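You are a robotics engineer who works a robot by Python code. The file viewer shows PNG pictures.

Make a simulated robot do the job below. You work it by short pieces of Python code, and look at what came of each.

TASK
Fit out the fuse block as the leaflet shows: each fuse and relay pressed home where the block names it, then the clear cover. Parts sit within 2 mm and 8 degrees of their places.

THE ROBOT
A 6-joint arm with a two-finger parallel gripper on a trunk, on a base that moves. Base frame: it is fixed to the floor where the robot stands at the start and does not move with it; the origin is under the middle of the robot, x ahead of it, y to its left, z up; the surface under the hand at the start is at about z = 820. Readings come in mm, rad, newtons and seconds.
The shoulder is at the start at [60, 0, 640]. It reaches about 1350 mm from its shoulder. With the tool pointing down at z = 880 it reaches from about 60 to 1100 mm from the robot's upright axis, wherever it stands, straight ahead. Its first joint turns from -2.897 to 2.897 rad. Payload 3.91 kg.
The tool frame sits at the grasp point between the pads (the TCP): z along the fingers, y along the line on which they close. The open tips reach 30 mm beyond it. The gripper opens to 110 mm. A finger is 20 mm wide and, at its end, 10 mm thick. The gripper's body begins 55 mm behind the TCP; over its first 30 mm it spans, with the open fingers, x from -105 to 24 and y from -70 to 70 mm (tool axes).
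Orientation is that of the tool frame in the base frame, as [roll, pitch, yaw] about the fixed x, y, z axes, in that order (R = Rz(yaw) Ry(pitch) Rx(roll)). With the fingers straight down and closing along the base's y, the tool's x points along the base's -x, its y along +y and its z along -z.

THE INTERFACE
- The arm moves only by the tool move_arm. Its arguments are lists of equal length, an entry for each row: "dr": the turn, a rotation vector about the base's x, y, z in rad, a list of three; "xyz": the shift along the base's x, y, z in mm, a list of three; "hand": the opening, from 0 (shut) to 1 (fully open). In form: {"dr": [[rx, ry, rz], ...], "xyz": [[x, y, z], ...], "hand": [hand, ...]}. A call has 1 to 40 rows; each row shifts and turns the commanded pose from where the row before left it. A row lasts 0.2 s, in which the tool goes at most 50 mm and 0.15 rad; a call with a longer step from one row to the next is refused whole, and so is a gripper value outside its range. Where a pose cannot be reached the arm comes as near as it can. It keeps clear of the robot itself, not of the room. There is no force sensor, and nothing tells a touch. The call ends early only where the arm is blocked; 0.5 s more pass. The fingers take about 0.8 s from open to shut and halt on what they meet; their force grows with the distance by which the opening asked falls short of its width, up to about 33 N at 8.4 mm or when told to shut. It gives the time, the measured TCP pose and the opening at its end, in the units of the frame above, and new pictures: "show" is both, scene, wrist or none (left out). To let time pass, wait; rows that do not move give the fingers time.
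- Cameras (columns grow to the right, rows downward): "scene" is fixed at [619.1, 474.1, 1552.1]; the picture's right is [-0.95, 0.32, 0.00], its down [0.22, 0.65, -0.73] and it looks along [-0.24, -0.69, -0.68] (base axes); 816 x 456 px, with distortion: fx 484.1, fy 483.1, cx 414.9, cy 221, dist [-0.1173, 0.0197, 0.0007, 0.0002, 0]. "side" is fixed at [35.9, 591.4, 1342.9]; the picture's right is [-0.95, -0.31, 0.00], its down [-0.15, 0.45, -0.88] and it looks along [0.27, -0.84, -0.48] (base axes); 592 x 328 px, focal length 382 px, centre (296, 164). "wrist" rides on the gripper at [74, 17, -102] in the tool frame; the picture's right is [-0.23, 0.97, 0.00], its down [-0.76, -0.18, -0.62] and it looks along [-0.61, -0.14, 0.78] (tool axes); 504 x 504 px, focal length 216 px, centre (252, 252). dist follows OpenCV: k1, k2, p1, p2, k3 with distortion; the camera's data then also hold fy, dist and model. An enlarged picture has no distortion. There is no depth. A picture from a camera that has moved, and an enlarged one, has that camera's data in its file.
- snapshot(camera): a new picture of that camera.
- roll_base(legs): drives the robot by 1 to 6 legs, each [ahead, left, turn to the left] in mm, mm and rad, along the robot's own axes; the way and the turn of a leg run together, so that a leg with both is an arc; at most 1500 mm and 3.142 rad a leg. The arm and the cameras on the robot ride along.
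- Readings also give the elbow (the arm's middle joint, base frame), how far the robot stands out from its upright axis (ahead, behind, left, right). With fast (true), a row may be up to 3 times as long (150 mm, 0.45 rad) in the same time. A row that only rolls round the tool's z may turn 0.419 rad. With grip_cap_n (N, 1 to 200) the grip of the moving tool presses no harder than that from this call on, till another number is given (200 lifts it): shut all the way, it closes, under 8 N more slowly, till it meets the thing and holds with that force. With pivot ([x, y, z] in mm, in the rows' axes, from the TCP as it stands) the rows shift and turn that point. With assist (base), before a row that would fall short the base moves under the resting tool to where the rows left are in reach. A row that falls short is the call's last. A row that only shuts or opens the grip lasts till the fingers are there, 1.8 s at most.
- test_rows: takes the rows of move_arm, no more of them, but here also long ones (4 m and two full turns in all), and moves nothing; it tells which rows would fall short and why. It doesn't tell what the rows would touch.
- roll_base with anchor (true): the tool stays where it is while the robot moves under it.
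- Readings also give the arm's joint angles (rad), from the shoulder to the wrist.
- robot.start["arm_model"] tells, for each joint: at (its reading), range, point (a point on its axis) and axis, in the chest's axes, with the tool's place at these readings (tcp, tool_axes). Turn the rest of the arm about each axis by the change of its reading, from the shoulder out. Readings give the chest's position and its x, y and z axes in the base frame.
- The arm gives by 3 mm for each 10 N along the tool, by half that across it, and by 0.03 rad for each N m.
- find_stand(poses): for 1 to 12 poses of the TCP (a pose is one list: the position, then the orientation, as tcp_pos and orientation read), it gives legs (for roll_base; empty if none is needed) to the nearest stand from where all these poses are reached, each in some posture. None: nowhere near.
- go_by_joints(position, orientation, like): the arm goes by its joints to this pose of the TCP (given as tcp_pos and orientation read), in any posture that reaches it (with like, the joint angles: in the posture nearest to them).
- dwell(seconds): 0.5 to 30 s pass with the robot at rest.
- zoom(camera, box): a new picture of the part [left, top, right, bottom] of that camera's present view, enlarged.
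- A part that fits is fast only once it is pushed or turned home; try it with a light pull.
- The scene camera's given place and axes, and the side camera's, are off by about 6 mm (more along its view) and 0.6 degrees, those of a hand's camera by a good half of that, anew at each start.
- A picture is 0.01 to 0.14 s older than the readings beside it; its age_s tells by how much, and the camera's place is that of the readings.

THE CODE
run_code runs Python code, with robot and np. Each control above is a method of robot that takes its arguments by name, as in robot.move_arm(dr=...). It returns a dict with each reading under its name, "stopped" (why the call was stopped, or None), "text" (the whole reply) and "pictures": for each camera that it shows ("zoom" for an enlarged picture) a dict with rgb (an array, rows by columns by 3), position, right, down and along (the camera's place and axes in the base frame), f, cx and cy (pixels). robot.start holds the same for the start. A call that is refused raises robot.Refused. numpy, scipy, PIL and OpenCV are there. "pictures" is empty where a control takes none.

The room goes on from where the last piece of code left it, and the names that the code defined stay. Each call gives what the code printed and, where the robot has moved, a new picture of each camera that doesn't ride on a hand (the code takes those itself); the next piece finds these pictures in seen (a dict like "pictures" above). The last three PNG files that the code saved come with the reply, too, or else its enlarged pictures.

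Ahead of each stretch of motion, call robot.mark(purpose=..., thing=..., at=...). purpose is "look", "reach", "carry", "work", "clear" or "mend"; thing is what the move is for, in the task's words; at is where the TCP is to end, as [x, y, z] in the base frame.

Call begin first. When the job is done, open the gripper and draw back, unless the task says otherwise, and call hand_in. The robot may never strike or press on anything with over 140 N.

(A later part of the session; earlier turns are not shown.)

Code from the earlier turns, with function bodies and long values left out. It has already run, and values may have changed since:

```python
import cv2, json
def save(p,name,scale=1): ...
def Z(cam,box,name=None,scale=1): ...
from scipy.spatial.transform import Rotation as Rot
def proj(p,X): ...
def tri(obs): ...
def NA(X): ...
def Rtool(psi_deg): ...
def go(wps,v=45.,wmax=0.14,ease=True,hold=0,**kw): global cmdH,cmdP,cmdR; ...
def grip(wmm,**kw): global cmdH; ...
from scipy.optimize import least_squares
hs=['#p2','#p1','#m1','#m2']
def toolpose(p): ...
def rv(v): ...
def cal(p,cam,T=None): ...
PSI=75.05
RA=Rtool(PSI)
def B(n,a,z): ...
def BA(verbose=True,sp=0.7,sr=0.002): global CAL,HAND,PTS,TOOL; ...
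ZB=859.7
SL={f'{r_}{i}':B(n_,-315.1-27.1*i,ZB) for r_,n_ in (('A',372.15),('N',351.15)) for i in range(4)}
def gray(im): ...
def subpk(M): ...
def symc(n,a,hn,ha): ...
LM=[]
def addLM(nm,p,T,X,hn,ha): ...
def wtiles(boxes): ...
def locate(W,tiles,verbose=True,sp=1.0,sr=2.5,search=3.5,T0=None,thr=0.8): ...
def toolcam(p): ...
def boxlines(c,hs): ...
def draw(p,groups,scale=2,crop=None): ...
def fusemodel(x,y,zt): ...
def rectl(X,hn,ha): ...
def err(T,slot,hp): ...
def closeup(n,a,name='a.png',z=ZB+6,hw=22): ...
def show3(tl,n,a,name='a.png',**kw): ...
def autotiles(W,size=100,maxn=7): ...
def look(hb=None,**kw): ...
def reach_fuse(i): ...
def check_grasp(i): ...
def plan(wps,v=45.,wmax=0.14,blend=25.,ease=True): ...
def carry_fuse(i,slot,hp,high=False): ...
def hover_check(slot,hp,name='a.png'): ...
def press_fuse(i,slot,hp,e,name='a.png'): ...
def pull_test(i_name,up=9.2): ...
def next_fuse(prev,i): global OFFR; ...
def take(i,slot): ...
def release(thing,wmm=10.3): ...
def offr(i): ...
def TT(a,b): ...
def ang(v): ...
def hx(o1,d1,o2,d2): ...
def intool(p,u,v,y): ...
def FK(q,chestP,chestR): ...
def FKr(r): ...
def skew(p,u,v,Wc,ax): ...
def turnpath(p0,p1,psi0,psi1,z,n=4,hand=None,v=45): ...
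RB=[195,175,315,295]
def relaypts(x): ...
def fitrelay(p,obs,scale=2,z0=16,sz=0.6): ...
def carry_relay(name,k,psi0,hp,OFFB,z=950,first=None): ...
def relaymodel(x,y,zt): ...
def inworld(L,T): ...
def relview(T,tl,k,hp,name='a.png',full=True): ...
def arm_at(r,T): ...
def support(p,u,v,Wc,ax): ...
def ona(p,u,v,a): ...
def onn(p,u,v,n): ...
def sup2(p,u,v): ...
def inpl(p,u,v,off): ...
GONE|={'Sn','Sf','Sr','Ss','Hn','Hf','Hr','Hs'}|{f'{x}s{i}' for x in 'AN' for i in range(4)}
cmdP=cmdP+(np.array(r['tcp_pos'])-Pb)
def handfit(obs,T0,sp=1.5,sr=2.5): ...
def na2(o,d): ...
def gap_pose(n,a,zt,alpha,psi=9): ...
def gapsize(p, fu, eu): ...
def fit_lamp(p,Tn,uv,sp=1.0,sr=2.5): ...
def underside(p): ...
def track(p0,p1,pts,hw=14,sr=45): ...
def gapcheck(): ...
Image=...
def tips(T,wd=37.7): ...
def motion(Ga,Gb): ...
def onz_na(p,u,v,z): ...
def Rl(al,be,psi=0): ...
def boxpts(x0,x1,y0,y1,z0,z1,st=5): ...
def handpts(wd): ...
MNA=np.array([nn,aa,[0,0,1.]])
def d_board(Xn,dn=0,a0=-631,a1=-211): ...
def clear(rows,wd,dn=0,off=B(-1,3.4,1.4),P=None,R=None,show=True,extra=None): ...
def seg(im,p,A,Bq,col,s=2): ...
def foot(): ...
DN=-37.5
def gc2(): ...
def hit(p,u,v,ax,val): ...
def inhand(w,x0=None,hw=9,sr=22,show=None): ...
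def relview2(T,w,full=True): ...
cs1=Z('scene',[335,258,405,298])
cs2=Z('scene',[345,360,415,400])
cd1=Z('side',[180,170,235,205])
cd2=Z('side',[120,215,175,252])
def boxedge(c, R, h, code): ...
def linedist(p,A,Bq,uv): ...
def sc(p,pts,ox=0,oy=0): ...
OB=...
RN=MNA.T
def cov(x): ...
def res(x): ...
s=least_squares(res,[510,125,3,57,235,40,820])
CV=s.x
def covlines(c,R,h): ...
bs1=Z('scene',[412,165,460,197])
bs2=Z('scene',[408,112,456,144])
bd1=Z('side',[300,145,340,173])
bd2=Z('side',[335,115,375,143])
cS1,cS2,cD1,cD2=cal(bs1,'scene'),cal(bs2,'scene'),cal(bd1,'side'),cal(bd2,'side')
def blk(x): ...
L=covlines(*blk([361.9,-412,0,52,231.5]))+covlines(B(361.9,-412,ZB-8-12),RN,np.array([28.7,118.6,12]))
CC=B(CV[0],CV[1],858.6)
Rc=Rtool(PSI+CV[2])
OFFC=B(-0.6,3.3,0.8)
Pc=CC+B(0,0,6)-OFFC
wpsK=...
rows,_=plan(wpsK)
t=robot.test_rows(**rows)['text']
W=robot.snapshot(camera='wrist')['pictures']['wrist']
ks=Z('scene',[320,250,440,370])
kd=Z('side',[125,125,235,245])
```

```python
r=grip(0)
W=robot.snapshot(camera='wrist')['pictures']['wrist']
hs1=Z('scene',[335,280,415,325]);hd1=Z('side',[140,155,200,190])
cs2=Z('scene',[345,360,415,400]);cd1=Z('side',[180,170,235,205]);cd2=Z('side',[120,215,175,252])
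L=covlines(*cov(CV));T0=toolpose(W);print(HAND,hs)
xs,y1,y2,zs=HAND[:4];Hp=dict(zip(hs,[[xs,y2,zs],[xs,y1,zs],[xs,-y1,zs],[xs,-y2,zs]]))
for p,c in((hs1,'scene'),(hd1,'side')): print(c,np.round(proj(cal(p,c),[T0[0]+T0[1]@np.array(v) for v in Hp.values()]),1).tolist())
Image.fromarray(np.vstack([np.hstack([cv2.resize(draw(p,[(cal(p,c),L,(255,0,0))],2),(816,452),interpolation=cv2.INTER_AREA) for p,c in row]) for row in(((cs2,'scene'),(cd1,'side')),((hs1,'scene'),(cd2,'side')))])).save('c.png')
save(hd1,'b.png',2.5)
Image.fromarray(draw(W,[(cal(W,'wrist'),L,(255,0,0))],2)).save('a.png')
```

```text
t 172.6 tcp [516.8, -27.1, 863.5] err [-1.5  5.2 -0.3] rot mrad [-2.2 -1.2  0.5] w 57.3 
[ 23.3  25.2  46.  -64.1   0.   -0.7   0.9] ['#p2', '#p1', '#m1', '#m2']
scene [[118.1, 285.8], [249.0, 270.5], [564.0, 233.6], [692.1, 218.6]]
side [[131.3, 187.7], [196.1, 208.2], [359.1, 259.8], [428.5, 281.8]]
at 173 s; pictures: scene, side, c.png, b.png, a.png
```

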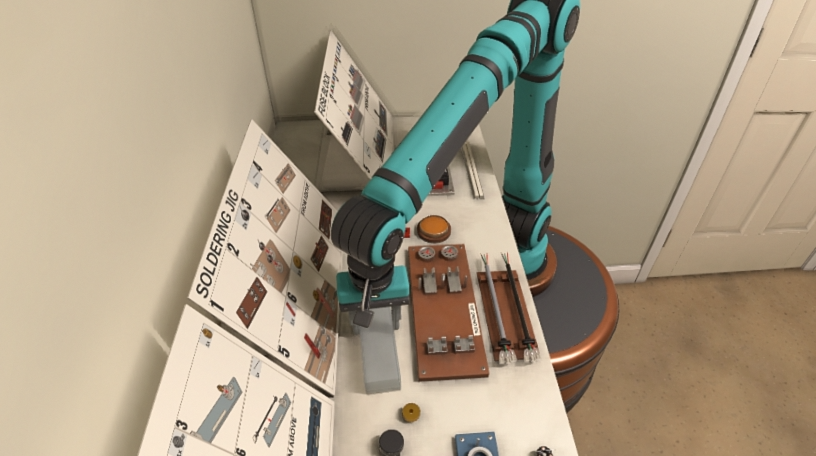

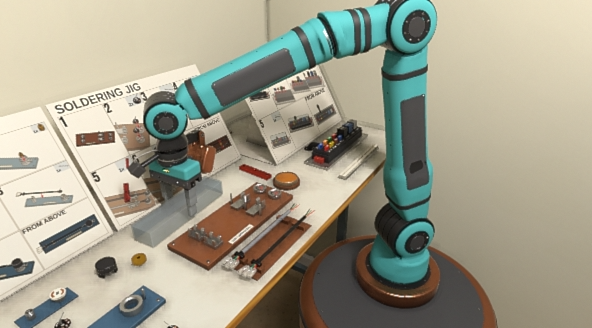

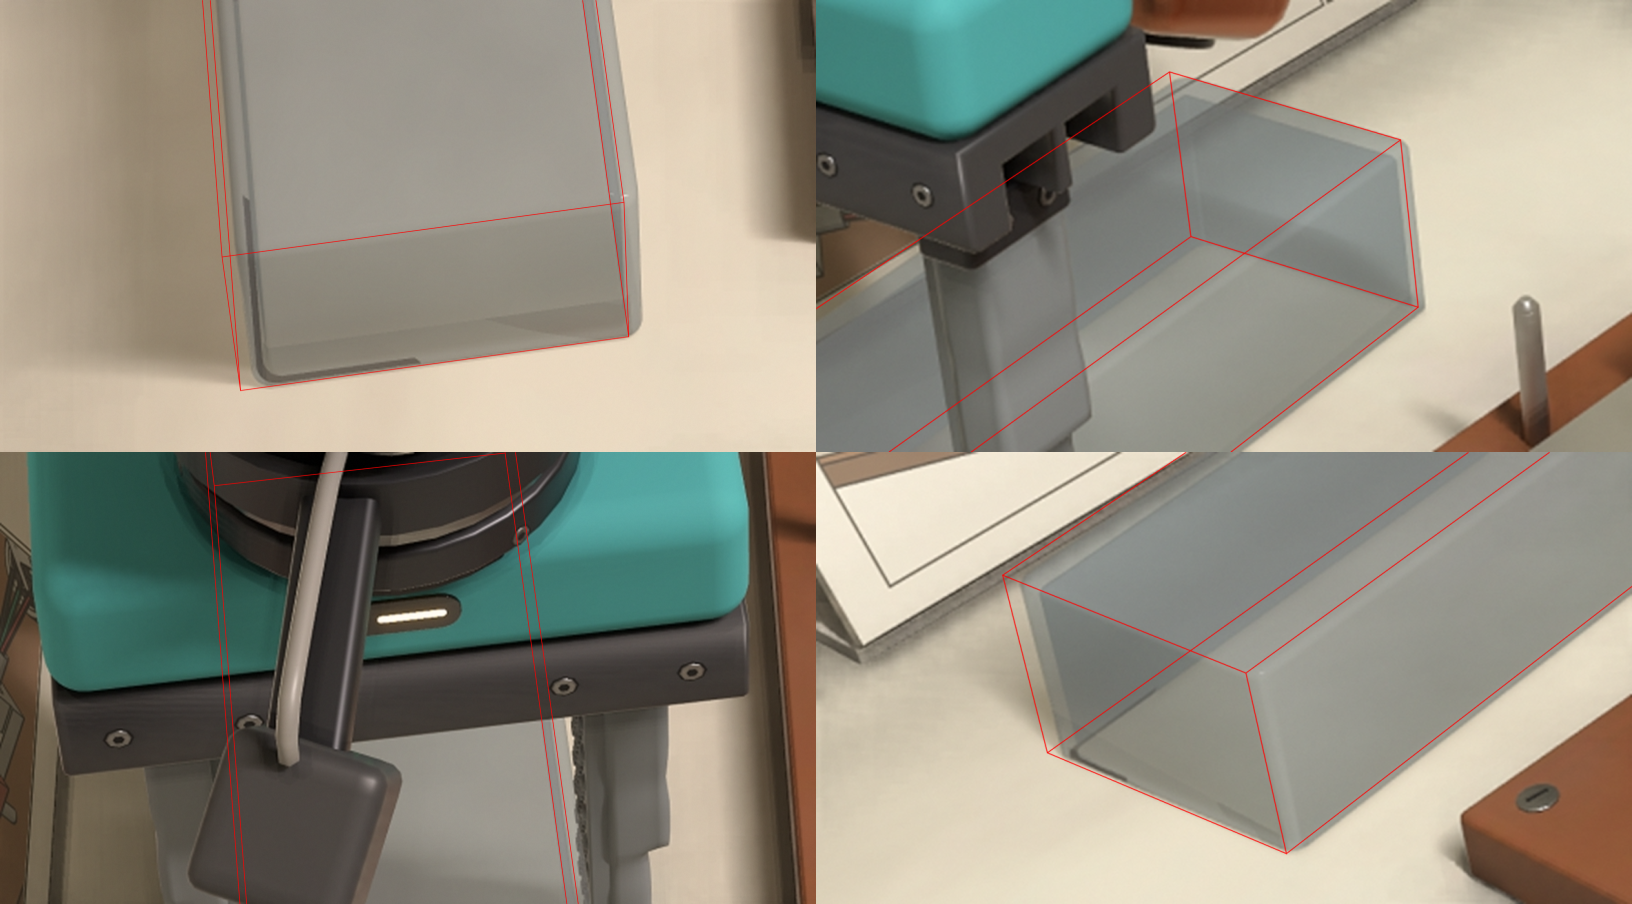

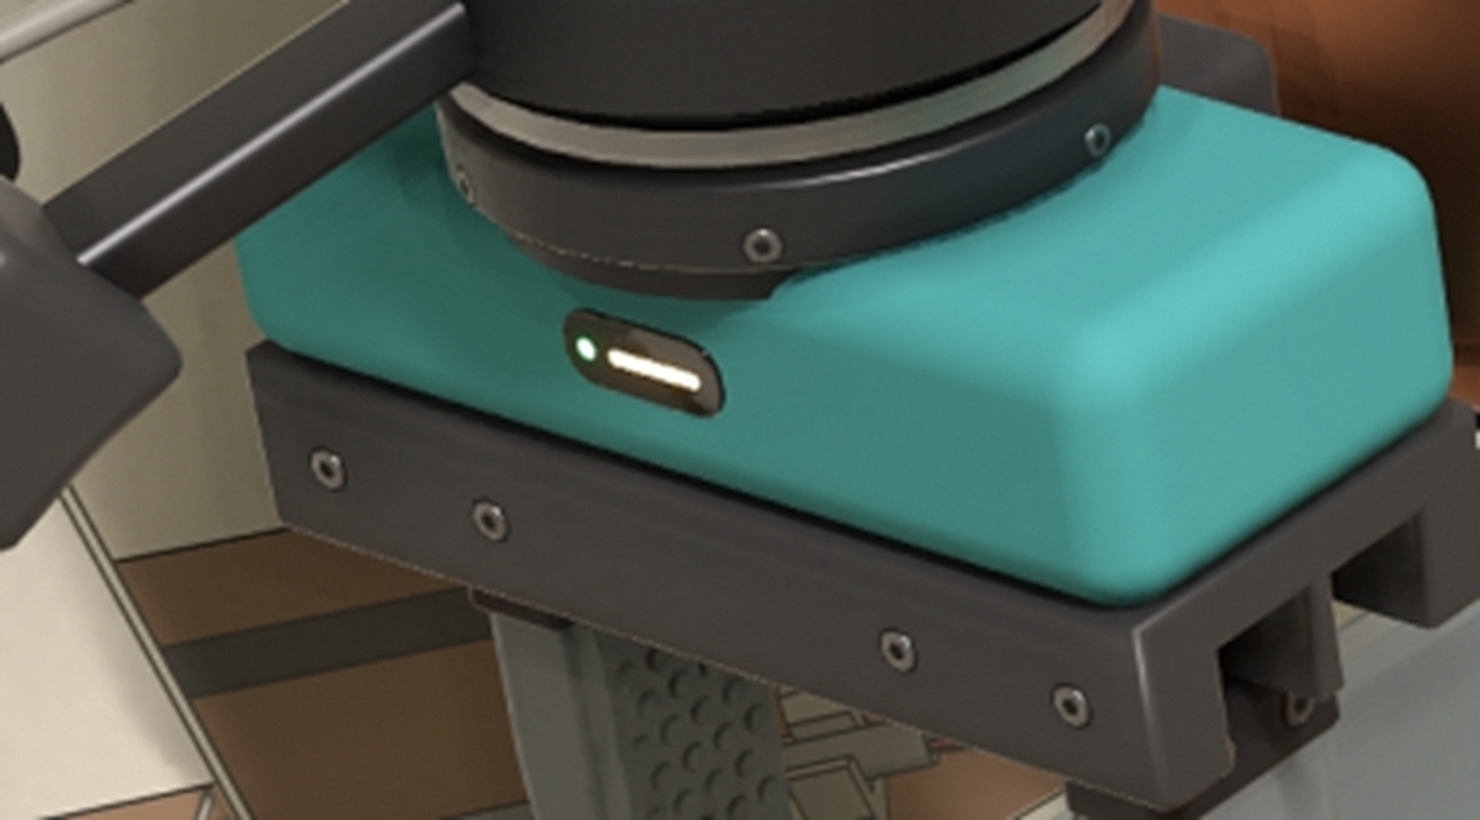

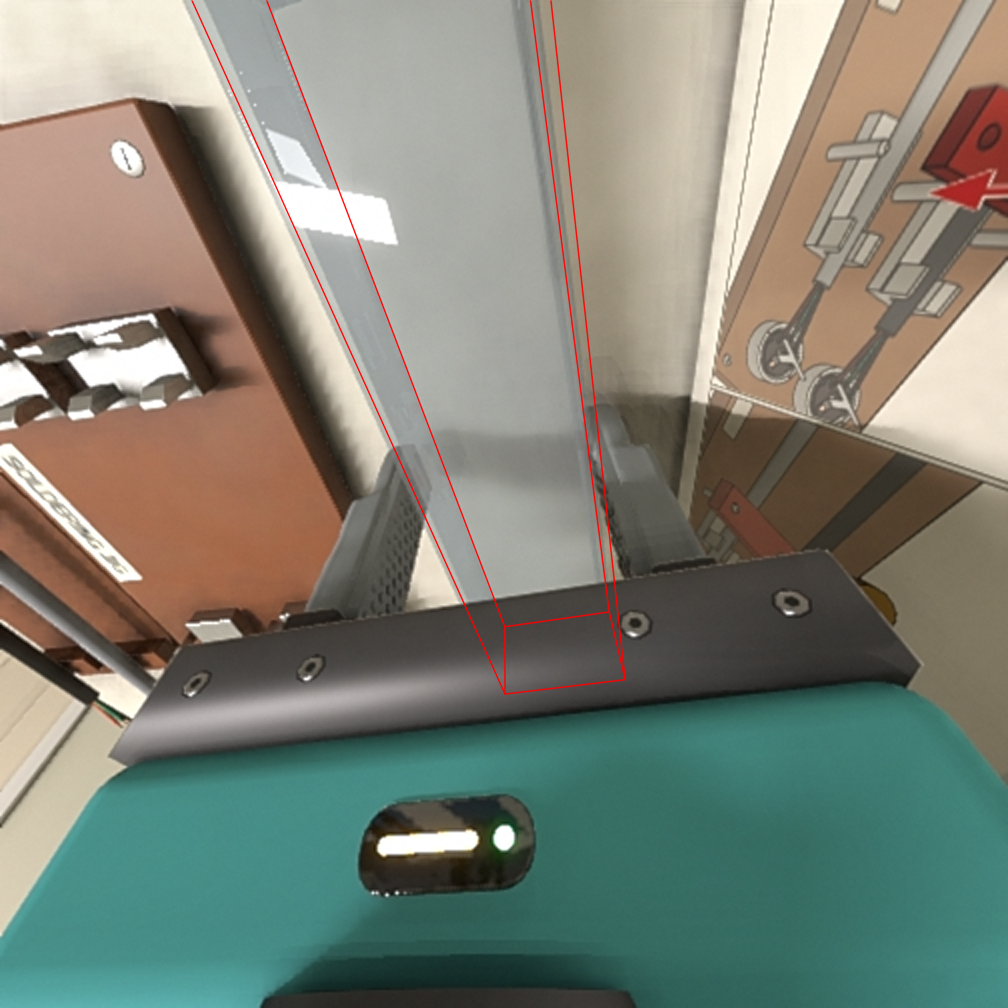

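```python
obs=[(cal(hs1,'scene'),k_,np.array(uv)) for k_,uv in zip(hs,[(118.5,286.8),(249,271.2),(564,234.7),(692,219.7)])]+[(cal(hd1,'side'),k_,np.array(uv)/2.5) for k_,uv in zip(hs,[(327,469),(490,520),(898,650),(1071.5,705.5)])]
Tg=handfit(obs,T0)
cc,Rcov,hh=cov(CV);hC=Tg[1].T@(cc-Tg[0]);print('cover centre in tool',hC,'down in tool',Tg[1].T@np.array([0,0,-1.])*1000)
hC[1]=0;dn_=Tg[1].T@np.array([0,0,-1.]);RhC=rv(np.array([0,dn_[0],0]));print(RhC[:,2])
HH=np.array([118.6,28.7,19.3])
BC=B(361.9,-412.0,851.7);OFFB=B(-1.7,3.3,0.2)
Rk=rv(np.array([0,0,1.1e-3-3e-3]))@RA@RhC.T
tgt=BC+B(0,0,19.3+8+3)-Rk@hC-OFFB;print(NA(tgt))
wpsV=[(cmdP+B(-1,0,20),None,None,14),(cmdP+B(-12,-20,85),None,None,36),(B(440,-60,958),Rtool(PSI+3),None,45),(B(376,-280,955),Rtool(PSI+0.5),None,45),(tgt+B(1,30,44),Rk,None,42),(tgt+B(0,0,34),Rk,None,20),(tgt+B(0,0,10),Rk,None,13),(tgt,Rk,None,7)]
rows,_=plan(wpsV);t=robot.test_rows(**rows)['text'];print(len(rows['dr']),t)
clear(rows,57,dn=DN,off=OFFB,extra={'cover':boxpts(-120,120,-29,29,5,44,6)});assert 'every row' in t
robot.mark(purpose='carry',thing='clear cover',at=(BC+B(0,0,19.3)-Rk@hC).tolist())
r=go(wpsV,hold=2)
def covpics():
    return dict(sn=Z('scene',[412,163,460,190]),sf=Z('scene',[406,112,454,139]),dn=Z('side',[302,141,342,164]),df=Z('side',[335,115,375,138]))
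def covshow(P_,L=None,name='a.png'):
    Image.fromarray(np.vstack([np.hstack([cv2.resize(draw(P_[k_],[(cal(P_[k_],c),L,(255,0,0))] if L else [],2),(816,452),interpolation=cv2.INTER_AREA) for k_,c in row]) for row in((('sf','scene'),('df','side')),(('sn','scene'),('dn','side')))])).save(name)
Q=covpics();covshow(Q)
T,tl=look(RB);Tc=(T[0]+T[1]@hC,T[1]@RhC);print('cover',NA(Tc[0]),'rot',Rot.from_matrix(Tc[1]@RA.T).as_rotvec()@MNA.T*1000)
covshow(Q,covlines(*Tc,HH),'b.png');W=robot.snapshot(camera='wrist')['pictures']['wrist'];save(W,'c.png',2)
```

```text
handfit [ 0.1  0.1 -0.  -0.2 -0.9  0.3] [-0.4 -0.5  0.1 -0.   0.1 -0.5  0.3 -0.4  0.2  0.4 -0.4  0.7 -0.5  0.4 -0.4  0.2]
cover centre in tool [-1.   2.1 24.4] down in tool [   0.4   -2.5 1000. ]
[0. 0. 1.]
[ 363.6 -414.3  906.2]
21 every row is in reach
0 [507. 106. 871.] wrist [ 507.  106. 1076.] J5 69 forearm 280.1 {'body': 61, 'copper': 62, 'cam': 96, 'neck': 100, 'f+': 31, 'f-': 99, 'cover': 31}
1 [506. 106. 884.] wrist [ 506.  106. 1089.] J5 71 forearm 283.7 {'body': 68, 'copper': 69, 'cam': 103, 'neck': 107, 'f+': 39, 'f-': 103, 'cover': 35}
2 [501.  96. 917.] wrist [ 501.   96. 1122.] J5 74 forearm 289.4 {'body': 90, 'copper': 90, 'cam': 124, 'neck': 129, 'f+': 60, 'f-': 121, 'cover': 56}
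3 [495.  85. 949.] wrist [ 495.   85. 1154.] J5 77 forearm 295.4 {'body': 111, 'copper': 111, 'cam': 145, 'neck': 150, 'f+': 81, 'f-': 142, 'cover': 77}
4 [479.  45. 952.] wrist [ 479.   45. 1157.] J5 77 forearm 282.3 {'body': 126, 'copper': 127, 'cam': 160, 'neck': 165, 'f+': 96, 'f-': 157, 'cover': 93}
5 [463.   5. 954.] wrist [ 463.    5. 1159.] J5 77 forearm 267.4 {'body': 141, 'copper': 116, 'cam': 175, 'neck': 180, 'f+': 111, 'f-': 172, 'cover': 98}
6 [447. -35. 957.] wrist [ 447.  -35. 1162.] J5 78 forearm 250.5 {'body': 157, 'copper': 89, 'cam': 189, 'neck': 178, 'f+': 126, 'f-': 185, 'cover': 62}
7 [433. -76. 958.] wrist [ 433.  -76. 1163.] J5 79 forearm 234.2 {'body': 132, 'copper': 75, 'cam': 202, 'neck': 156, 'f+': 132, 'f-': 158, 'cover': 40}
8 [ 421. -117.  957.] wrist [ 421. -117. 1162.] J5 79 forearm 222.1 {'body': 105, 'copper': 81, 'cam': 190, 'neck': 140, 'f+': 97, 'f-': 136, 'cover': 47}
9 [ 409. -159.  957.] wrist [ 409. -159. 1162.] J5 80 forearm 217.9 {'body': 92, 'copper': 92, 'cam': 164, 'neck': 133, 'f+': 72, 'f-': 125, 'cover': 58}
10 [ 397. -200.  956.] wrist [ 397. -200. 1161.] J5 82 forearm 222.0 {'body': 98, 'copper': 103, 'cam': 147, 'neck': 136, 'f+': 67, 'f-': 128, 'cover': 69}
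11 [ 384. -242.  956.] wrist [ 384. -242. 1161.] J5 83 forearm 231.9 {'body': 108, 'copper': 114, 'cam': 141, 'neck': 145, 'f+': 77, 'f-': 139, 'cover': 80}
12 [ 374. -283.  955.] wrist [ 374. -283. 1160.] J5 84 forearm 240.9 {'body': 117, 'copper': 124, 'cam': 146, 'neck': 154, 'f+': 86, 'f-': 148, 'cover': 90}
13 [ 369. -323.  953.] wrist [ 369. -323. 1158.] J5 85 forearm 243.8 {'body': 120, 'copper': 127, 'cam': 149, 'neck': 157, 'f+': 89, 'f-': 151, 'cover': 93}
14 [ 365. -363.  951.] wrist [ 365. -363. 1156.] J5 85 forearm 246.6 {'body': 123, 'copper': 130, 'cam': 152, 'neck': 160, 'f+': 92, 'f-': 154, 'cover': 97}
15 [ 363. -391.  947.] wrist [ 363. -391. 1152.] J5 85 forearm 246.5 {'body': 123, 'copper': 130, 'cam': 151, 'neck': 160, 'f+': 92, 'f-': 153, 'cover': 96}
16 [ 362. -409.  941.] wrist [ 362. -409. 1146.] J5 84 forearm 244.0 {'body': 120, 'copper': 128, 'cam': 149, 'neck': 158, 'f+': 89, 'f-': 151, 'cover': 94}
17 [ 362. -411.  929.] wrist [ 362. -411. 1134.] J5 83 forearm 238.1 {'body': 114, 'copper': 122, 'cam': 143, 'neck': 152, 'f+': 83, 'f-': 145, 'cover': 88}
18 [ 362. -411.  917.] wrist [ 362. -411. 1122.] J5 81 forearm 231.8 {'body': 108, 'copper': 116, 'cam': 137, 'neck': 145, 'f+': 77, 'f-': 139, 'cover': 82}
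19 [ 362. -411.  910.] wrist [ 362. -411. 1115.] J5 81 forearm 228.4 {'body': 105, 'copper': 112, 'cam': 133, 'neck': 142, 'f+': 74, 'f-': 136, 'cover': 78}
20 [ 362. -411.  906.] wrist [ 362. -411. 1111.] J5 80 forearm 226.7 {'body': 103, 'copper': 110, 'cam': 132, 'neck': 140, 'f+': 72, 'f-': 135, 'cover': 77}
t 177.9 tcp [244.3, -490.9, 906.2] err [-0.1  3.2 -0. ] rot mrad [-1.3 -2.3  2. ] w 57.3 
loc: 31 marks ['Al0', 'Al1', 'Al2', 'Al3', 'Hb', 'Hl', 'Lb', 'Ll', 'Nl0', 'Nl1', 'Nl2', 'Nl3', 'Sb', 'Sl'] rms 0.75 d [ 0.6 -0.2 -0.2 -3.  -1.9  3.1] sd [0.11, 0.08, 0.1, 1.48, 2.28, 0.48]
  tool [361.48, -411.29, 906.92] rot [-3.6 -2.2  0.9] true-cmd [-2.1  3.   0.7]
cover [ 361.6 -412.4  882.5] rot [-2.5 -3.   0.9]
at 178 s; pictures: scene, side, a.png, b.png, c.png
```

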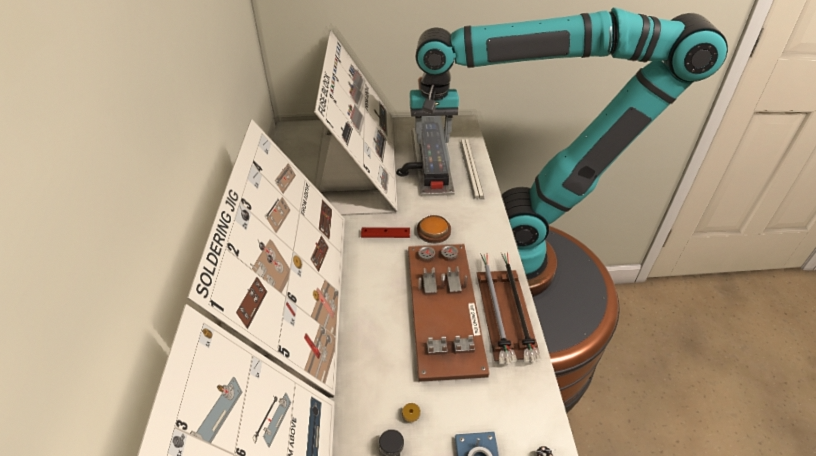

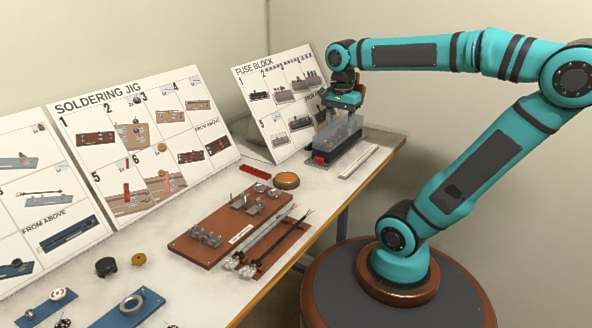

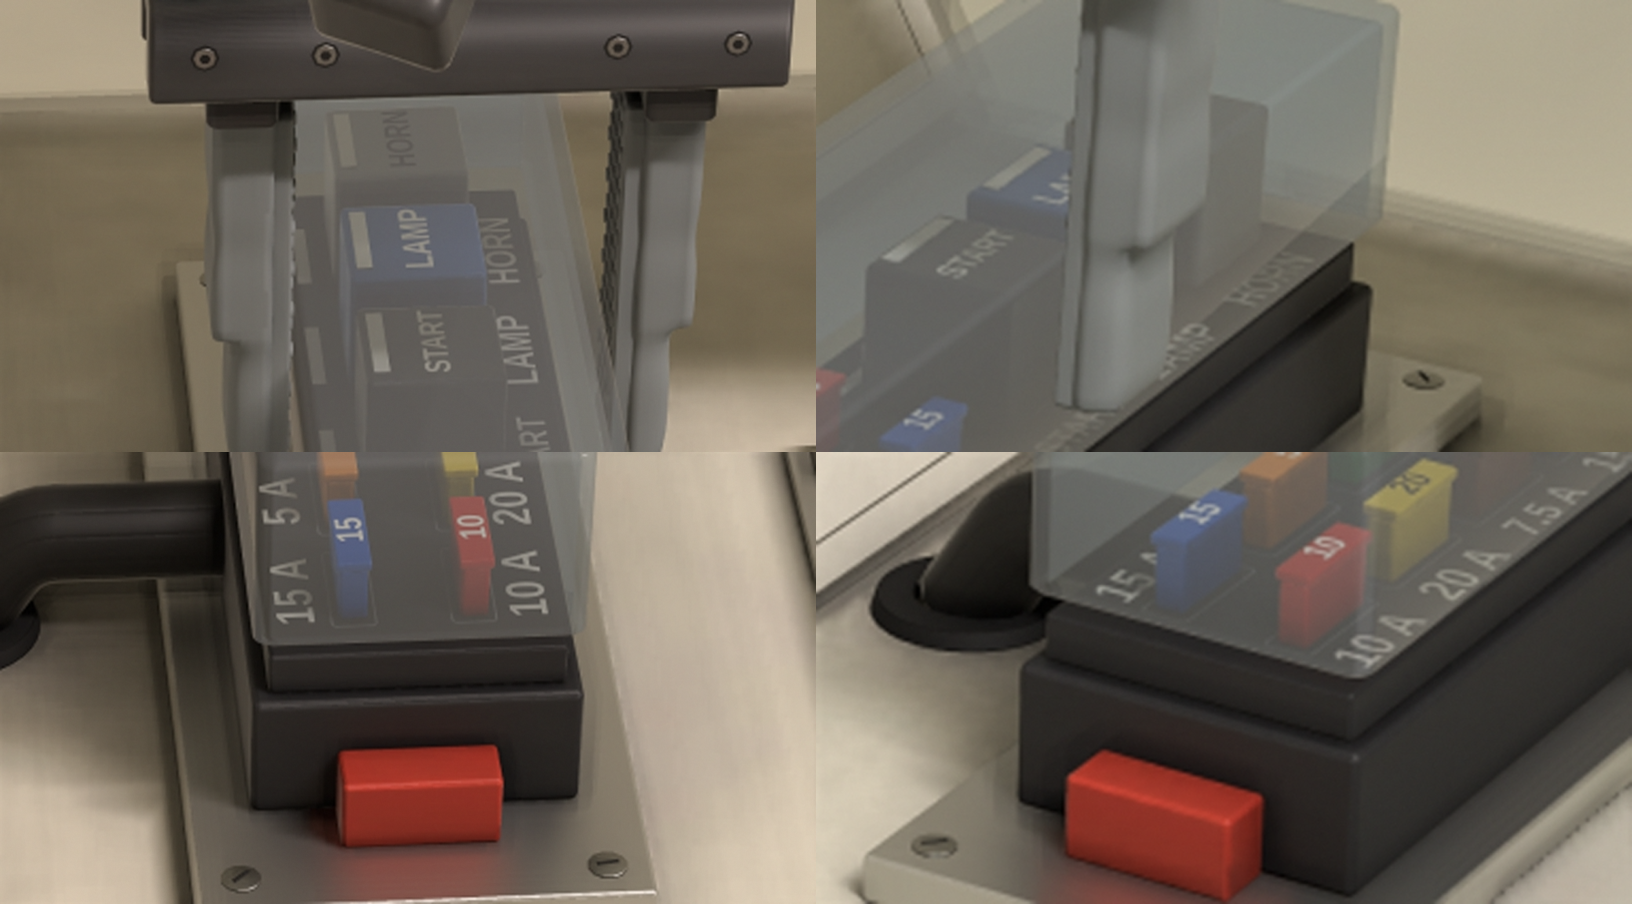

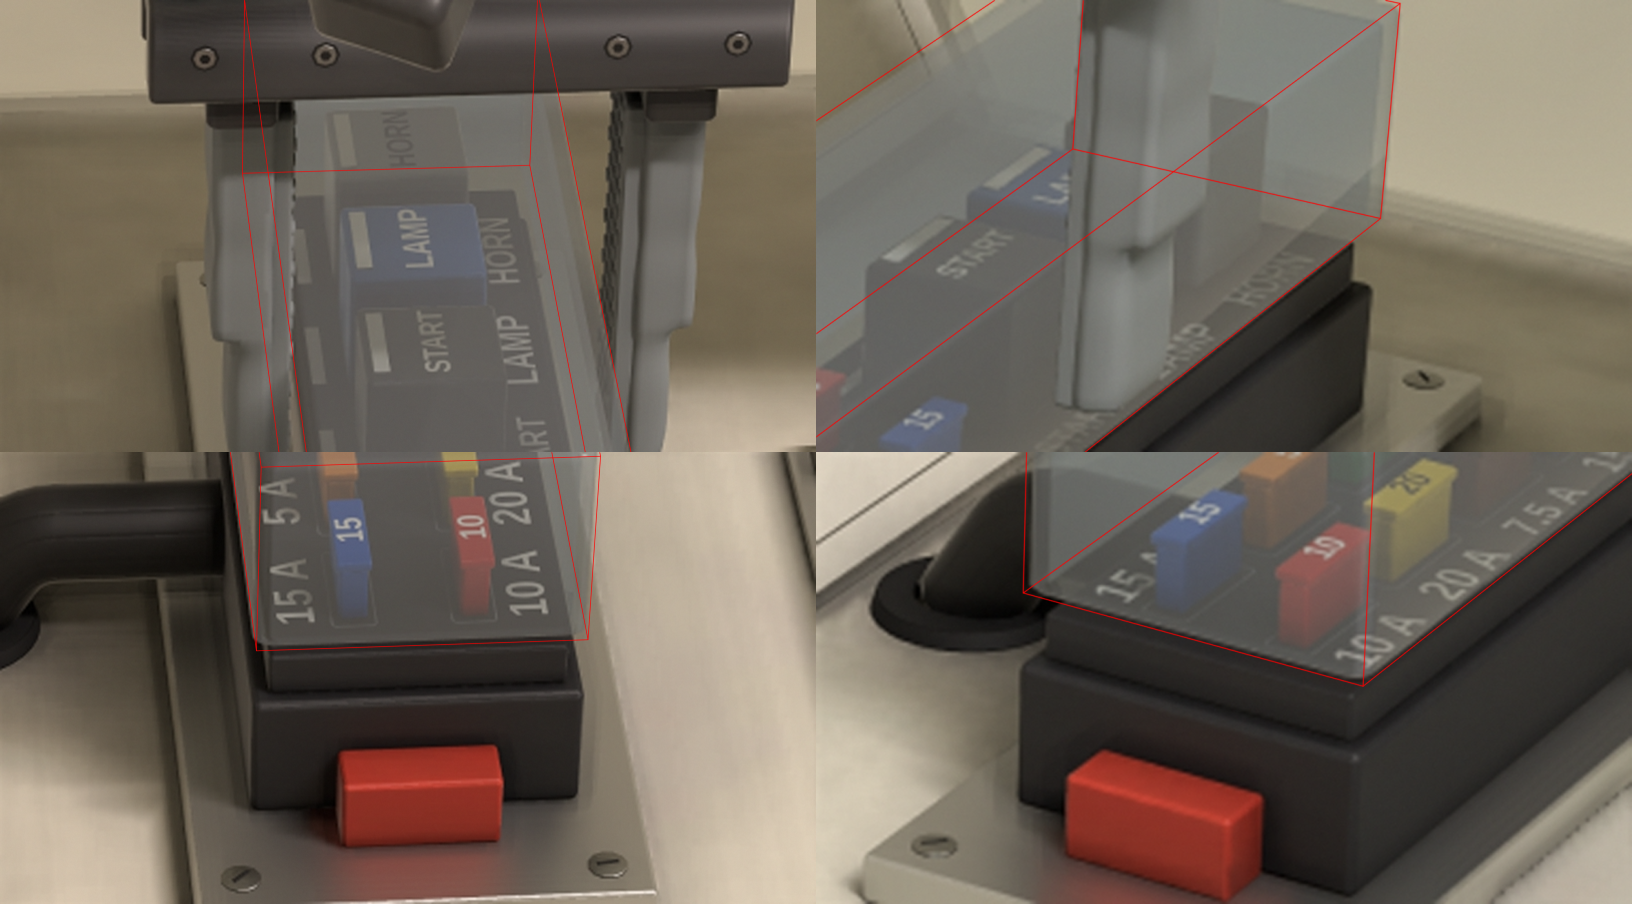

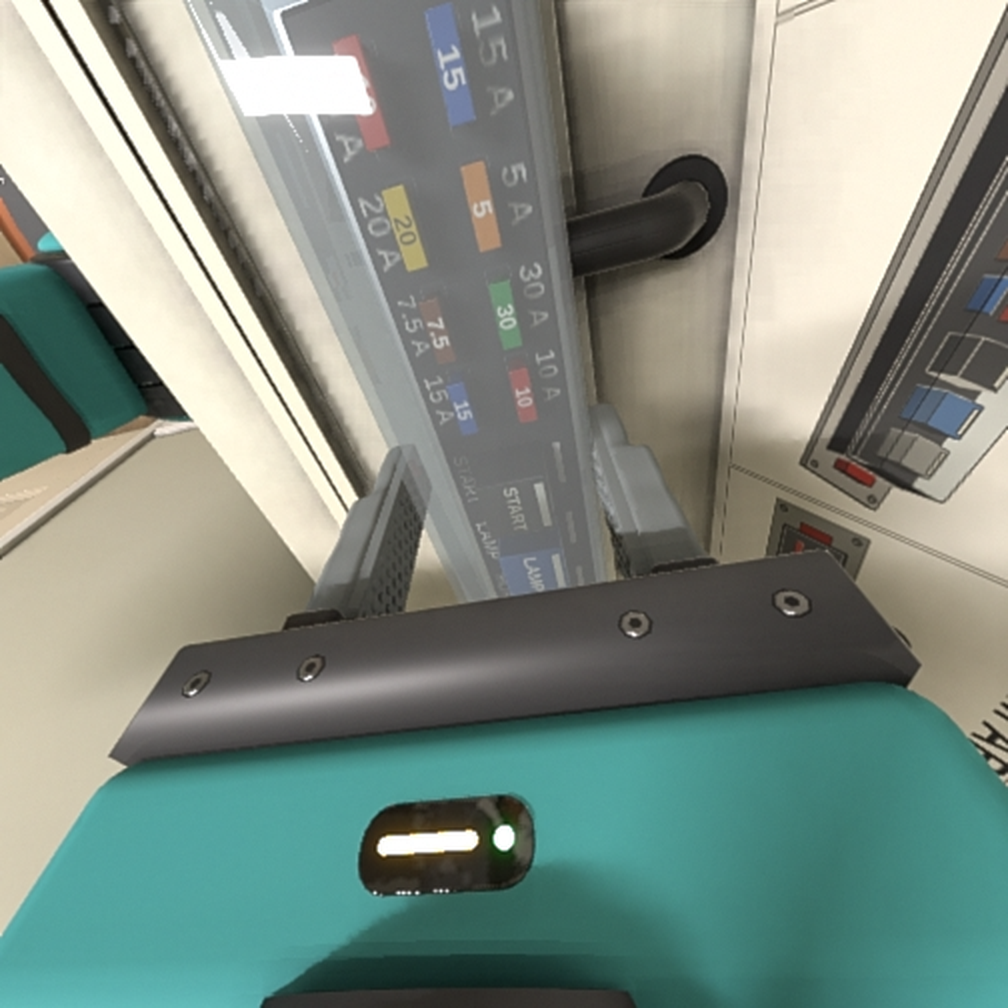

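```python
from scipy.ndimage import map_coordinates
def edgepts(p,A,Bq,t0,t1,n=12,sr=8,sig=1.0):
    g=cv2.GaussianBlur(p['rgb'].astype(np.float32),(0,0),sig);H_,W_=g.shape[:2]
    a,b=proj(p,[A+(Bq-A)*t0,A+(Bq-A)*t1]);d=(b-a)/np.linalg.norm(b-a);nr=np.array([-d[1],d[0]]);out=[]
    for t in np.linspace(0,1,n):
        c=a+(b-a)*t
        if not(10<c[0]<W_-10 and 10<c[1]<H_-10): continue
        s=np.arange(-sr,sr+.01,.25);prof=0
        for o in np.arange(-4,4.1,1):
            xy=c+o*d+np.outer(s,nr)-0.5;prof=prof+np.stack([map_coordinates(g[...,ch],[xy[:,1],xy[:,0]],order=3,mode='nearest',prefilter=False) for ch in range(3)],1)
        gr=np.linalg.norm(prof[4:]-prof[:-4],axis=1);i=gr.argmax();out.append(c+nr*s[i+2])
    return out
def fitcover(Q,Tc,spec,HH=HH,free_size=False,sr=8):
    OBS=[]
    for k_,code,t0,t1 in spec:
        p=cal(Q[k_],'scene' if k_[0]=='s' else 'side');pts=edgepts(p,*boxedge(Tc[0],Tc[1],HH,code),t0,t1,sr=sr)
        dd=linedist(p,*boxedge(Tc[0],Tc[1],HH,code),pts) if pts else []
        print(' ',k_,code,np.round(dd,1).tolist())
        if pts: OBS.append((p,code,pts))
    def pose(x): return Tc[0]+B(*x[:3]),rv(B(*x[3:6])/1000)@Tc[1]
    def res(x):
        c,R=pose(x);h=HH+np.array([0,x[6],0])
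        return np.concatenate([linedist(p,*boxedge(c,R,h,code),pts)/2. for p,code,pts in OBS]+[x[:3]/0.7,x[3:6]/np.array([5,4,4]),[x[6]/0.2]])
    s=least_squares(res,np.zeros(7),loss='soft_l1',f_scale=0.5);c,R=pose(s.x);sd=np.sqrt(np.diag(np.linalg.inv(s.jac.T@s.jac)))
    print('d',np.round(s.x,2).tolist(),'sd',np.round(sd,2).tolist());
    for nm,x in(('near',1),('far',-1)): print('  rim',nm,np.round(NA(c+R@np.array([x*HH[0],0,HH[2]])),2).tolist())
    print('  rot',np.round(Rot.from_matrix(R@RA.T).as_rotvec()@MNA.T*1000,1));return c,R
spec=[('sn',(1,0,1),.1,.9),('sn',(1,-1,0),.1,.9),('sn',(0,1,1),.8,.98),('dn',(1,0,1),.1,.9),('dn',(0,-1,1),.68,.97),('df',(0,-1,1),.02,.4),('sf',(0,-1,-1),.15,.35)]
Tc2=fitcover(Q,Tc,spec)
print('block ledge as seen the same way')
Tb=(B(361.9,-412,851.7-19.3),rv(np.array([0,0,1.1e-3]))@RA)
_=fitcover(Q,Tb,[('sn',(1,0,-1),.1,.9),('sn',(1,-1,0),.05,.5),('sn',(1,1,0),.05,.5),('sn',(0,1,-1),.8,.98),('dn',(1,0,-1),.1,.9),('dn',(0,-1,-1),.68,.97),('df',(0,-1,-1),.02,.4),('df',(-1,-1,0),.05,.5)],sr=5)
covshow(Q,covlines(*Tc2,HH),'b.png')
```

```text
sn (1, 0, 1) [4.5, 5.0, 4.5, 4.5, 5.0, 4.3, 4.8, 4.3, 4.3, 4.5, 4.0, 4.5]
  sn (1, -1, 0) [3.8, 3.3, 3.3, 3.5, 2.8, 3.5, 3.3, 1.0, -4.2, -7.5, 3.5, 2.8]
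  sn (0, 1, 1) [1.5, 1.5, 1.2, 1.5, 1.7, 1.7, 1.5, 1.5, 2.0, 2.0, 1.7, 1.7]
  dn (1, 0, 1) [3.0, 3.0, 3.0, 3.0, 3.0, 3.0, 3.0, 3.0, 2.8, 2.8, 2.8, 2.8]
  dn (0, -1, 1) [1.5, 1.5, 1.7, 1.7, 2.0, 2.0, 3.0, 3.0, 2.8, 2.8, 2.8, 2.8]
  df (0, -1, 1) [-0.2, -0.5, -0.8, -0.5, -0.5, -0.3, -0.3, -0.0, -0.0, 0.2, 0.2, 0.5]
  sf (0, -1, -1) [2.0, 1.5, -0.8, -0.5, -0.5, -0.5, -0.5, -0.3, -0.3, -0.3, -0.3, -0.3]
d [0.11, -0.68, 0.16, 2.08, 1.42, -2.53, 0.01] sd [0.08, 0.31, 0.13, 1.64, 4.08, 0.95, 0.08]
  rim near [361.88, -294.46, 863.33]
  rim far [361.5, -531.66, 863.44]
  rot [-0.5 -1.6 -1.6]
block ledge as seen the same way
  sn (1, 0, -1) [2.7, 3.0, 2.7, 2.7, 3.0, 2.7, 3.0, 2.2, 2.7, 1.7, 2.2, 2.7]
  sn (1, -1, 0) [-0.7, -0.2, -0.2, -0.5, -0.5, -0.3, -0.2, -0.5, -0.8, -0.8, -0.7, -0.8]
  sn (1, 1, 0) [1.5, 1.5, 1.8, 2.0, 2.0, 2.0, 1.8, 1.8, 1.5, 1.3, 1.0, 0.8]
  sn (0, 1, -1) [1.0, 1.5, 1.8, 1.8, 1.5, 1.5, 1.5, 1.8, 1.8, 1.5, 1.5, 1.5]
  dn (1, 0, -1) [1.0, 1.0, 1.3, 1.3, 1.3, 1.5, 1.3, 1.3, 1.0, 1.0, 1.2, 1.0]
  dn (0, -1, -1) [1.8, 2.0, 2.0, 2.0, 1.8, 1.8, 1.8, 1.8, 1.8, 2.0, 1.5, 1.8]
  df (0, -1, -1) [-4.5, -4.0, -3.7, 0.8, 1.0, 1.5, 1.8, 1.8, 1.3]
  df (-1, -1, 0) [-0.7, -0.7, -0.5, -0.7, -1.0, -1.0, -0.5, -0.7, -1.0, -1.0, -0.7, -0.7]
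d [0.01, 0.01, 0.35, 0.87, 3.45, -0.62, 0.16] sd [0.1, 0.33, 0.28, 1.98, 4.5, 0.98, 0.06]
  rim near [361.79, -293.37, 813.56]
  rim far [361.9, -530.57, 813.35]
  rot [0.9 3.5 0.5]
at 178 s; pictures: b.png
```

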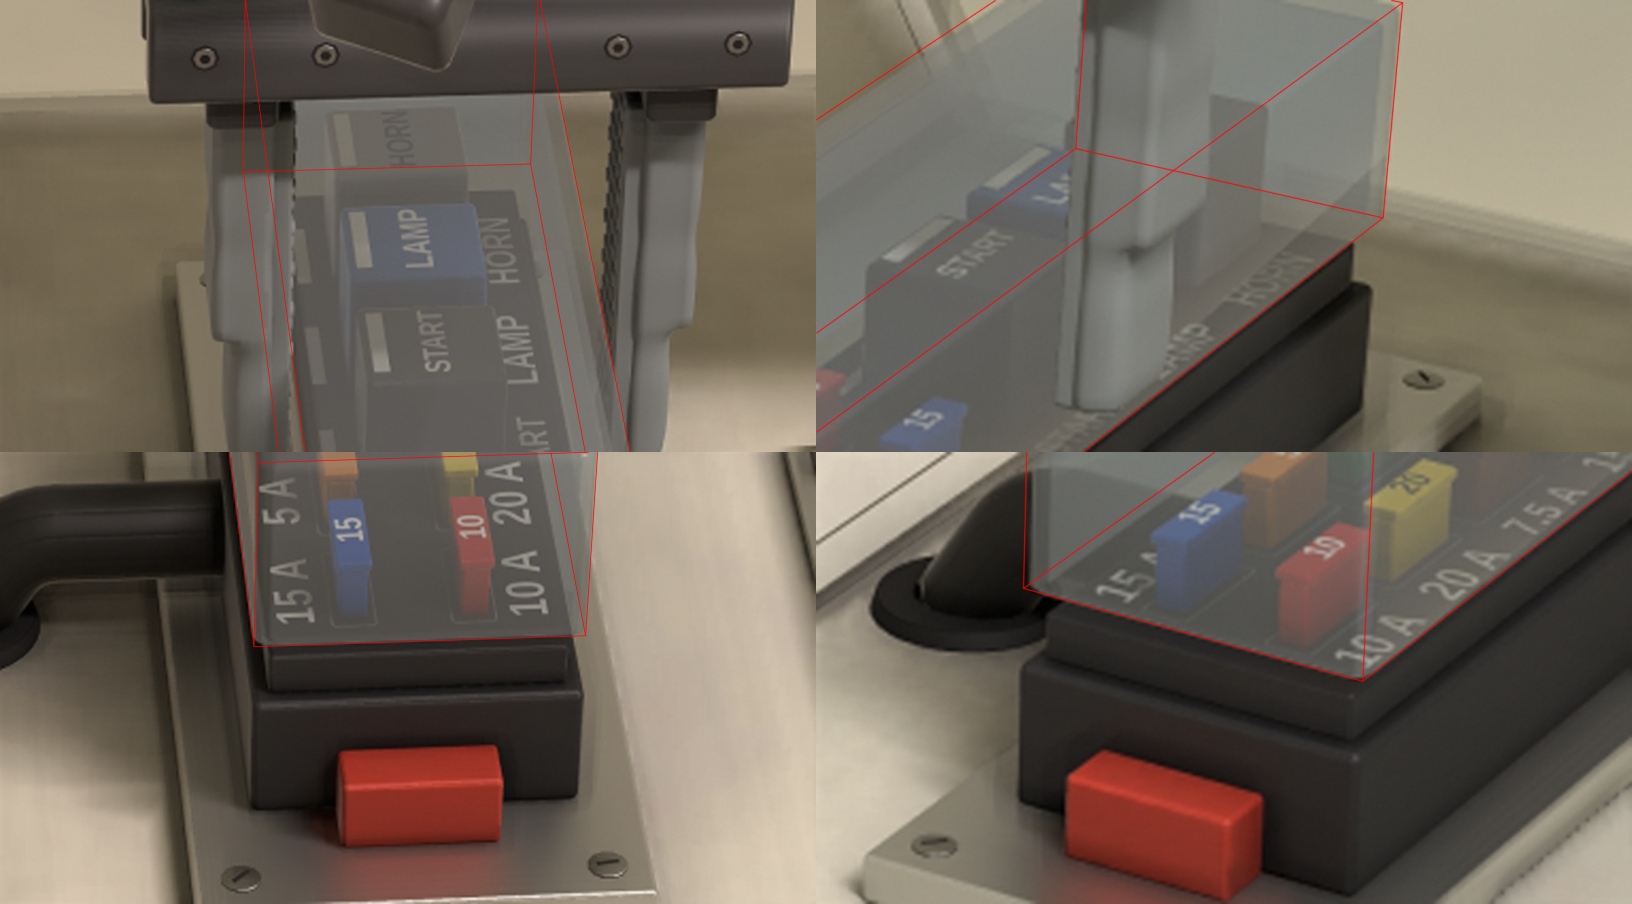

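```python
hC2=hC+np.array([-0.5,0,0]);
go([(cmdP+B(0.2,0.8,-2.2),None,None,3)],ease=False,hold=1)
T,tl=look(RB);Tc=(T[0]+T[1]@hC2,T[1]@RhC);print('cover',np.round(NA(Tc[0]),2).tolist(),'rot',Rot.from_matrix(Tc[1]@RA.T).as_rotvec()@MNA.T*1000)
Q=covpics();Tc2=fitcover(Q,Tc,spec,sr=6);covshow(Q)
```

```text
t 178.8 tcp [243.9, -489.0, 904.7] err [-0.9  4.3  0.7] rot mrad [-1.3 -2.3  2. ] w 57.3 
loc: 30 marks ['Al0', 'Al1', 'Al2', 'Al3', 'Hb', 'Lb', 'Ll', 'Nl0', 'Nl1', 'Nl2', 'Nl3', 'Sb', 'Sl'] rms 0.75 d [-0.2  1.6 -0.6 -2.1 -1.8  0.2] sd [0.11, 0.07, 0.09, 1.43, 2.33, 0.47]
  tool [361.92, -410.51, 904.34] rot [-2.5 -3.1  0.8] true-cmd [-1.9  3.   0.3]
cover [362.01, -412.06, 879.94] rot [-1.2 -3.6  0.8]
  sn (1, 0, 1) [2.8, 3.0, 3.3, 2.5, 3.0, 2.5, 2.5, 2.8, 2.3, 2.8, 2.3, 2.3]
  sn (1, -1, 0) [2.2, 2.2, 1.7, 2.0, 2.0, 1.2, -1.8, -5.5, 2.2, 1.7, 2.0, 2.0]
  sn (0, 1, 1) [0.5, 0.5, 0.5, 0.3, 0.8, 0.8, 0.8, 0.5, 0.8, 1.0, 1.0, 1.0]
  dn (1, 0, 1) [1.0, 1.0, 1.0, 1.0, 1.0, 0.8, 0.8, 0.8, 0.8, 0.8, 0.8, 0.8]
  dn (0, -1, 1) [1.3, 1.3, 1.5, 1.5, 1.5, 1.8, 2.7, 2.7, 2.7, 2.2, 2.2, 2.2]
  df (0, -1, 1) [-0.2, -0.7, -0.7, -0.5, -0.5, -0.2, -0.2, -0.2, 0.0, 0.0, 0.3, 0.3]
  sf (0, -1, -1) [5.5, -2.0, -1.5, -1.7, -1.5, -1.5, -1.5, -1.5, -1.2, -1.2, -1.2, -1.2]
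d [-0.08, -0.14, 0.25, 0.71, 1.01, -2.98, -0.02] sd [0.08, 0.3, 0.13, 1.59, 3.88, 0.88, 0.07]
  rim near [362.24, -293.61, 860.83]
  rim far [361.73, -530.81, 860.95]
  rot [-0.5 -2.6 -2.2]
at 179 s; pictures: scene, side, a.png
```

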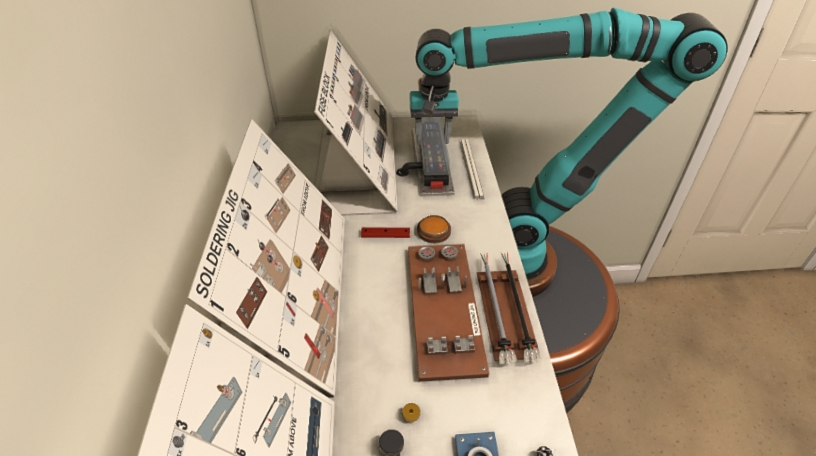

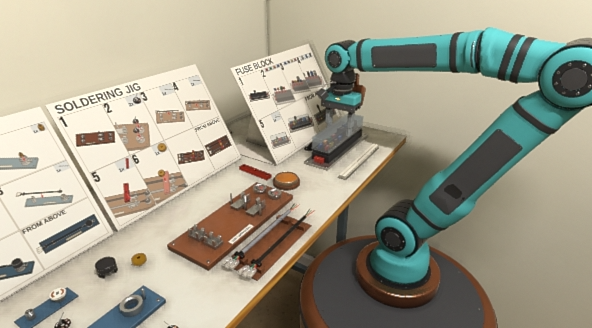

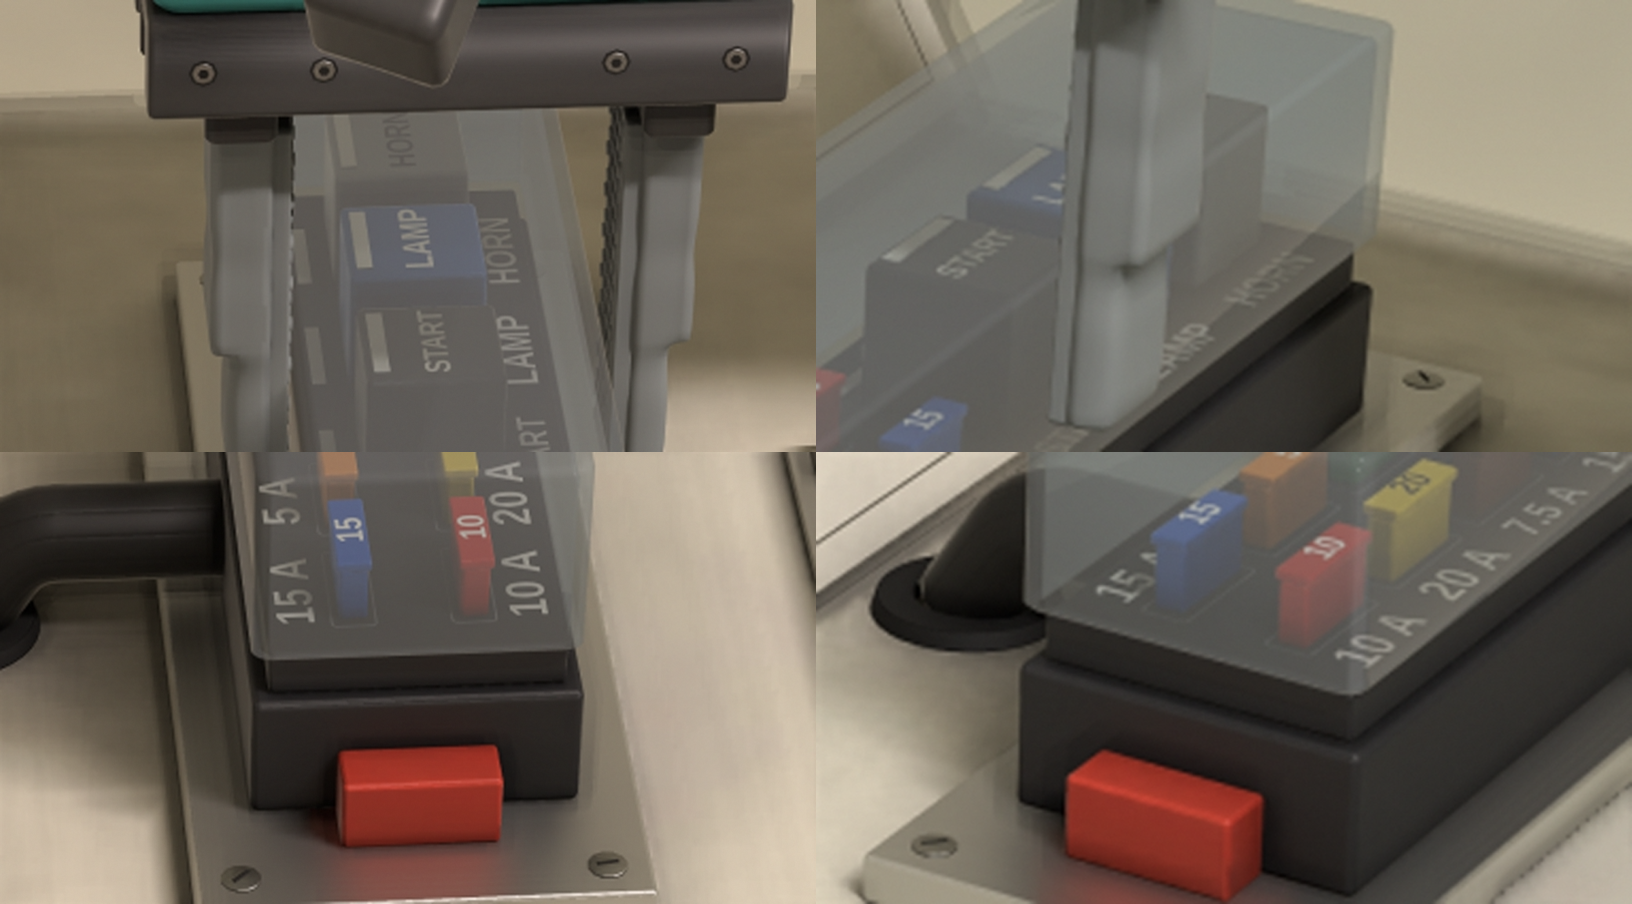

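```python
robot.mark(purpose='work',thing='clear cover',at=(BC+B(0,0,19.3)-Rk@hC2).tolist())
go([(cmdP+B(-0.15,0,-6),None,None,2)],ease=False)
T,tl=look(RB);Tc=(T[0]+T[1]@hC2,T[1]@RhC);print('cover',np.round(NA(Tc[0]),2).tolist(),'rot',Rot.from_matrix(Tc[1]@RA.T).as_rotvec()@MNA.T*1000)
Q=covpics();Tc2=fitcover(Q,Tc,spec,sr=6);covshow(Q)
```

```text
t 179.8 tcp [243.8, -488.7, 898.6] err [-0.9  4.6  0.6] rot mrad [-3.2 -1.8  4. ] w 57.3 
loc: 27 marks ['Al0', 'Al1', 'Al2', 'Al3', 'Lb', 'Ll', 'Nl0', 'Nl2', 'Nl3', 'Sb', 'Sl'] rms 0.76 d [-0.4 -0.8  0.1 -1.3 -2.2  2.2] sd [0.1, 0.07, 0.09, 1.52, 2.48, 0.5]
  tool [361.79, -410.22, 898.3] rot [-4.2 -2.4  2. ] true-cmd [-1.9  3.3  0.3]
cover [361.88, -411.81, 873.9] rot [-3.1 -3.4  2. ]
  sn (1, 0, 1) [2.0, 2.3, 1.8, 2.0, 2.0, 1.8, 2.2, 1.5, 1.7, 1.5, 1.5, 2.0]
  sn (1, -1, 0) [2.7, 2.5, 3.2, 2.5, 0.2, -5.5, 3.2, 3.0, 2.3, 3.2, 3.5, 3.3]
  sn (0, 1, 1) [1.2, 1.2, 1.2, 1.2, 1.2, 1.5, 1.5, 1.2, 1.2, 1.5, 1.7, 1.7]
  dn (1, 0, 1) [0.2, 0.2, 0.2, 0.2, 0.2, 0.2, 0.2, 0.2, 0.2, 0.2, -0.0, -0.0]
  dn (0, -1, 1) [1.5, 1.5, 1.5, 1.8, 1.8, 1.8, 2.0, 2.3, 2.8, 2.8, 2.5, 2.2]
  df (0, -1, 1) [-4.2, -0.5, -0.2, -0.2, 0.0, 0.0, 0.3, 0.3, 0.3, 0.5]
  sf (0, -1, -1) [2.0, -0.5, -0.8, -0.5, -0.5, -0.5, -0.5, -0.3, -0.5, -0.3, -0.0, -0.0]
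d [0.07, -0.13, 0.11, 0.59, 0.25, -2.88, -0.06] sd [0.08, 0.29, 0.14, 1.64, 3.51, 0.9, 0.08]
  rim near [362.11, -293.39, 854.42]
  rim far [361.91, -530.58, 855.01]
  rot [-2.5 -3.1 -0.9]
at 180 s; pictures: scene, side, a.png
```

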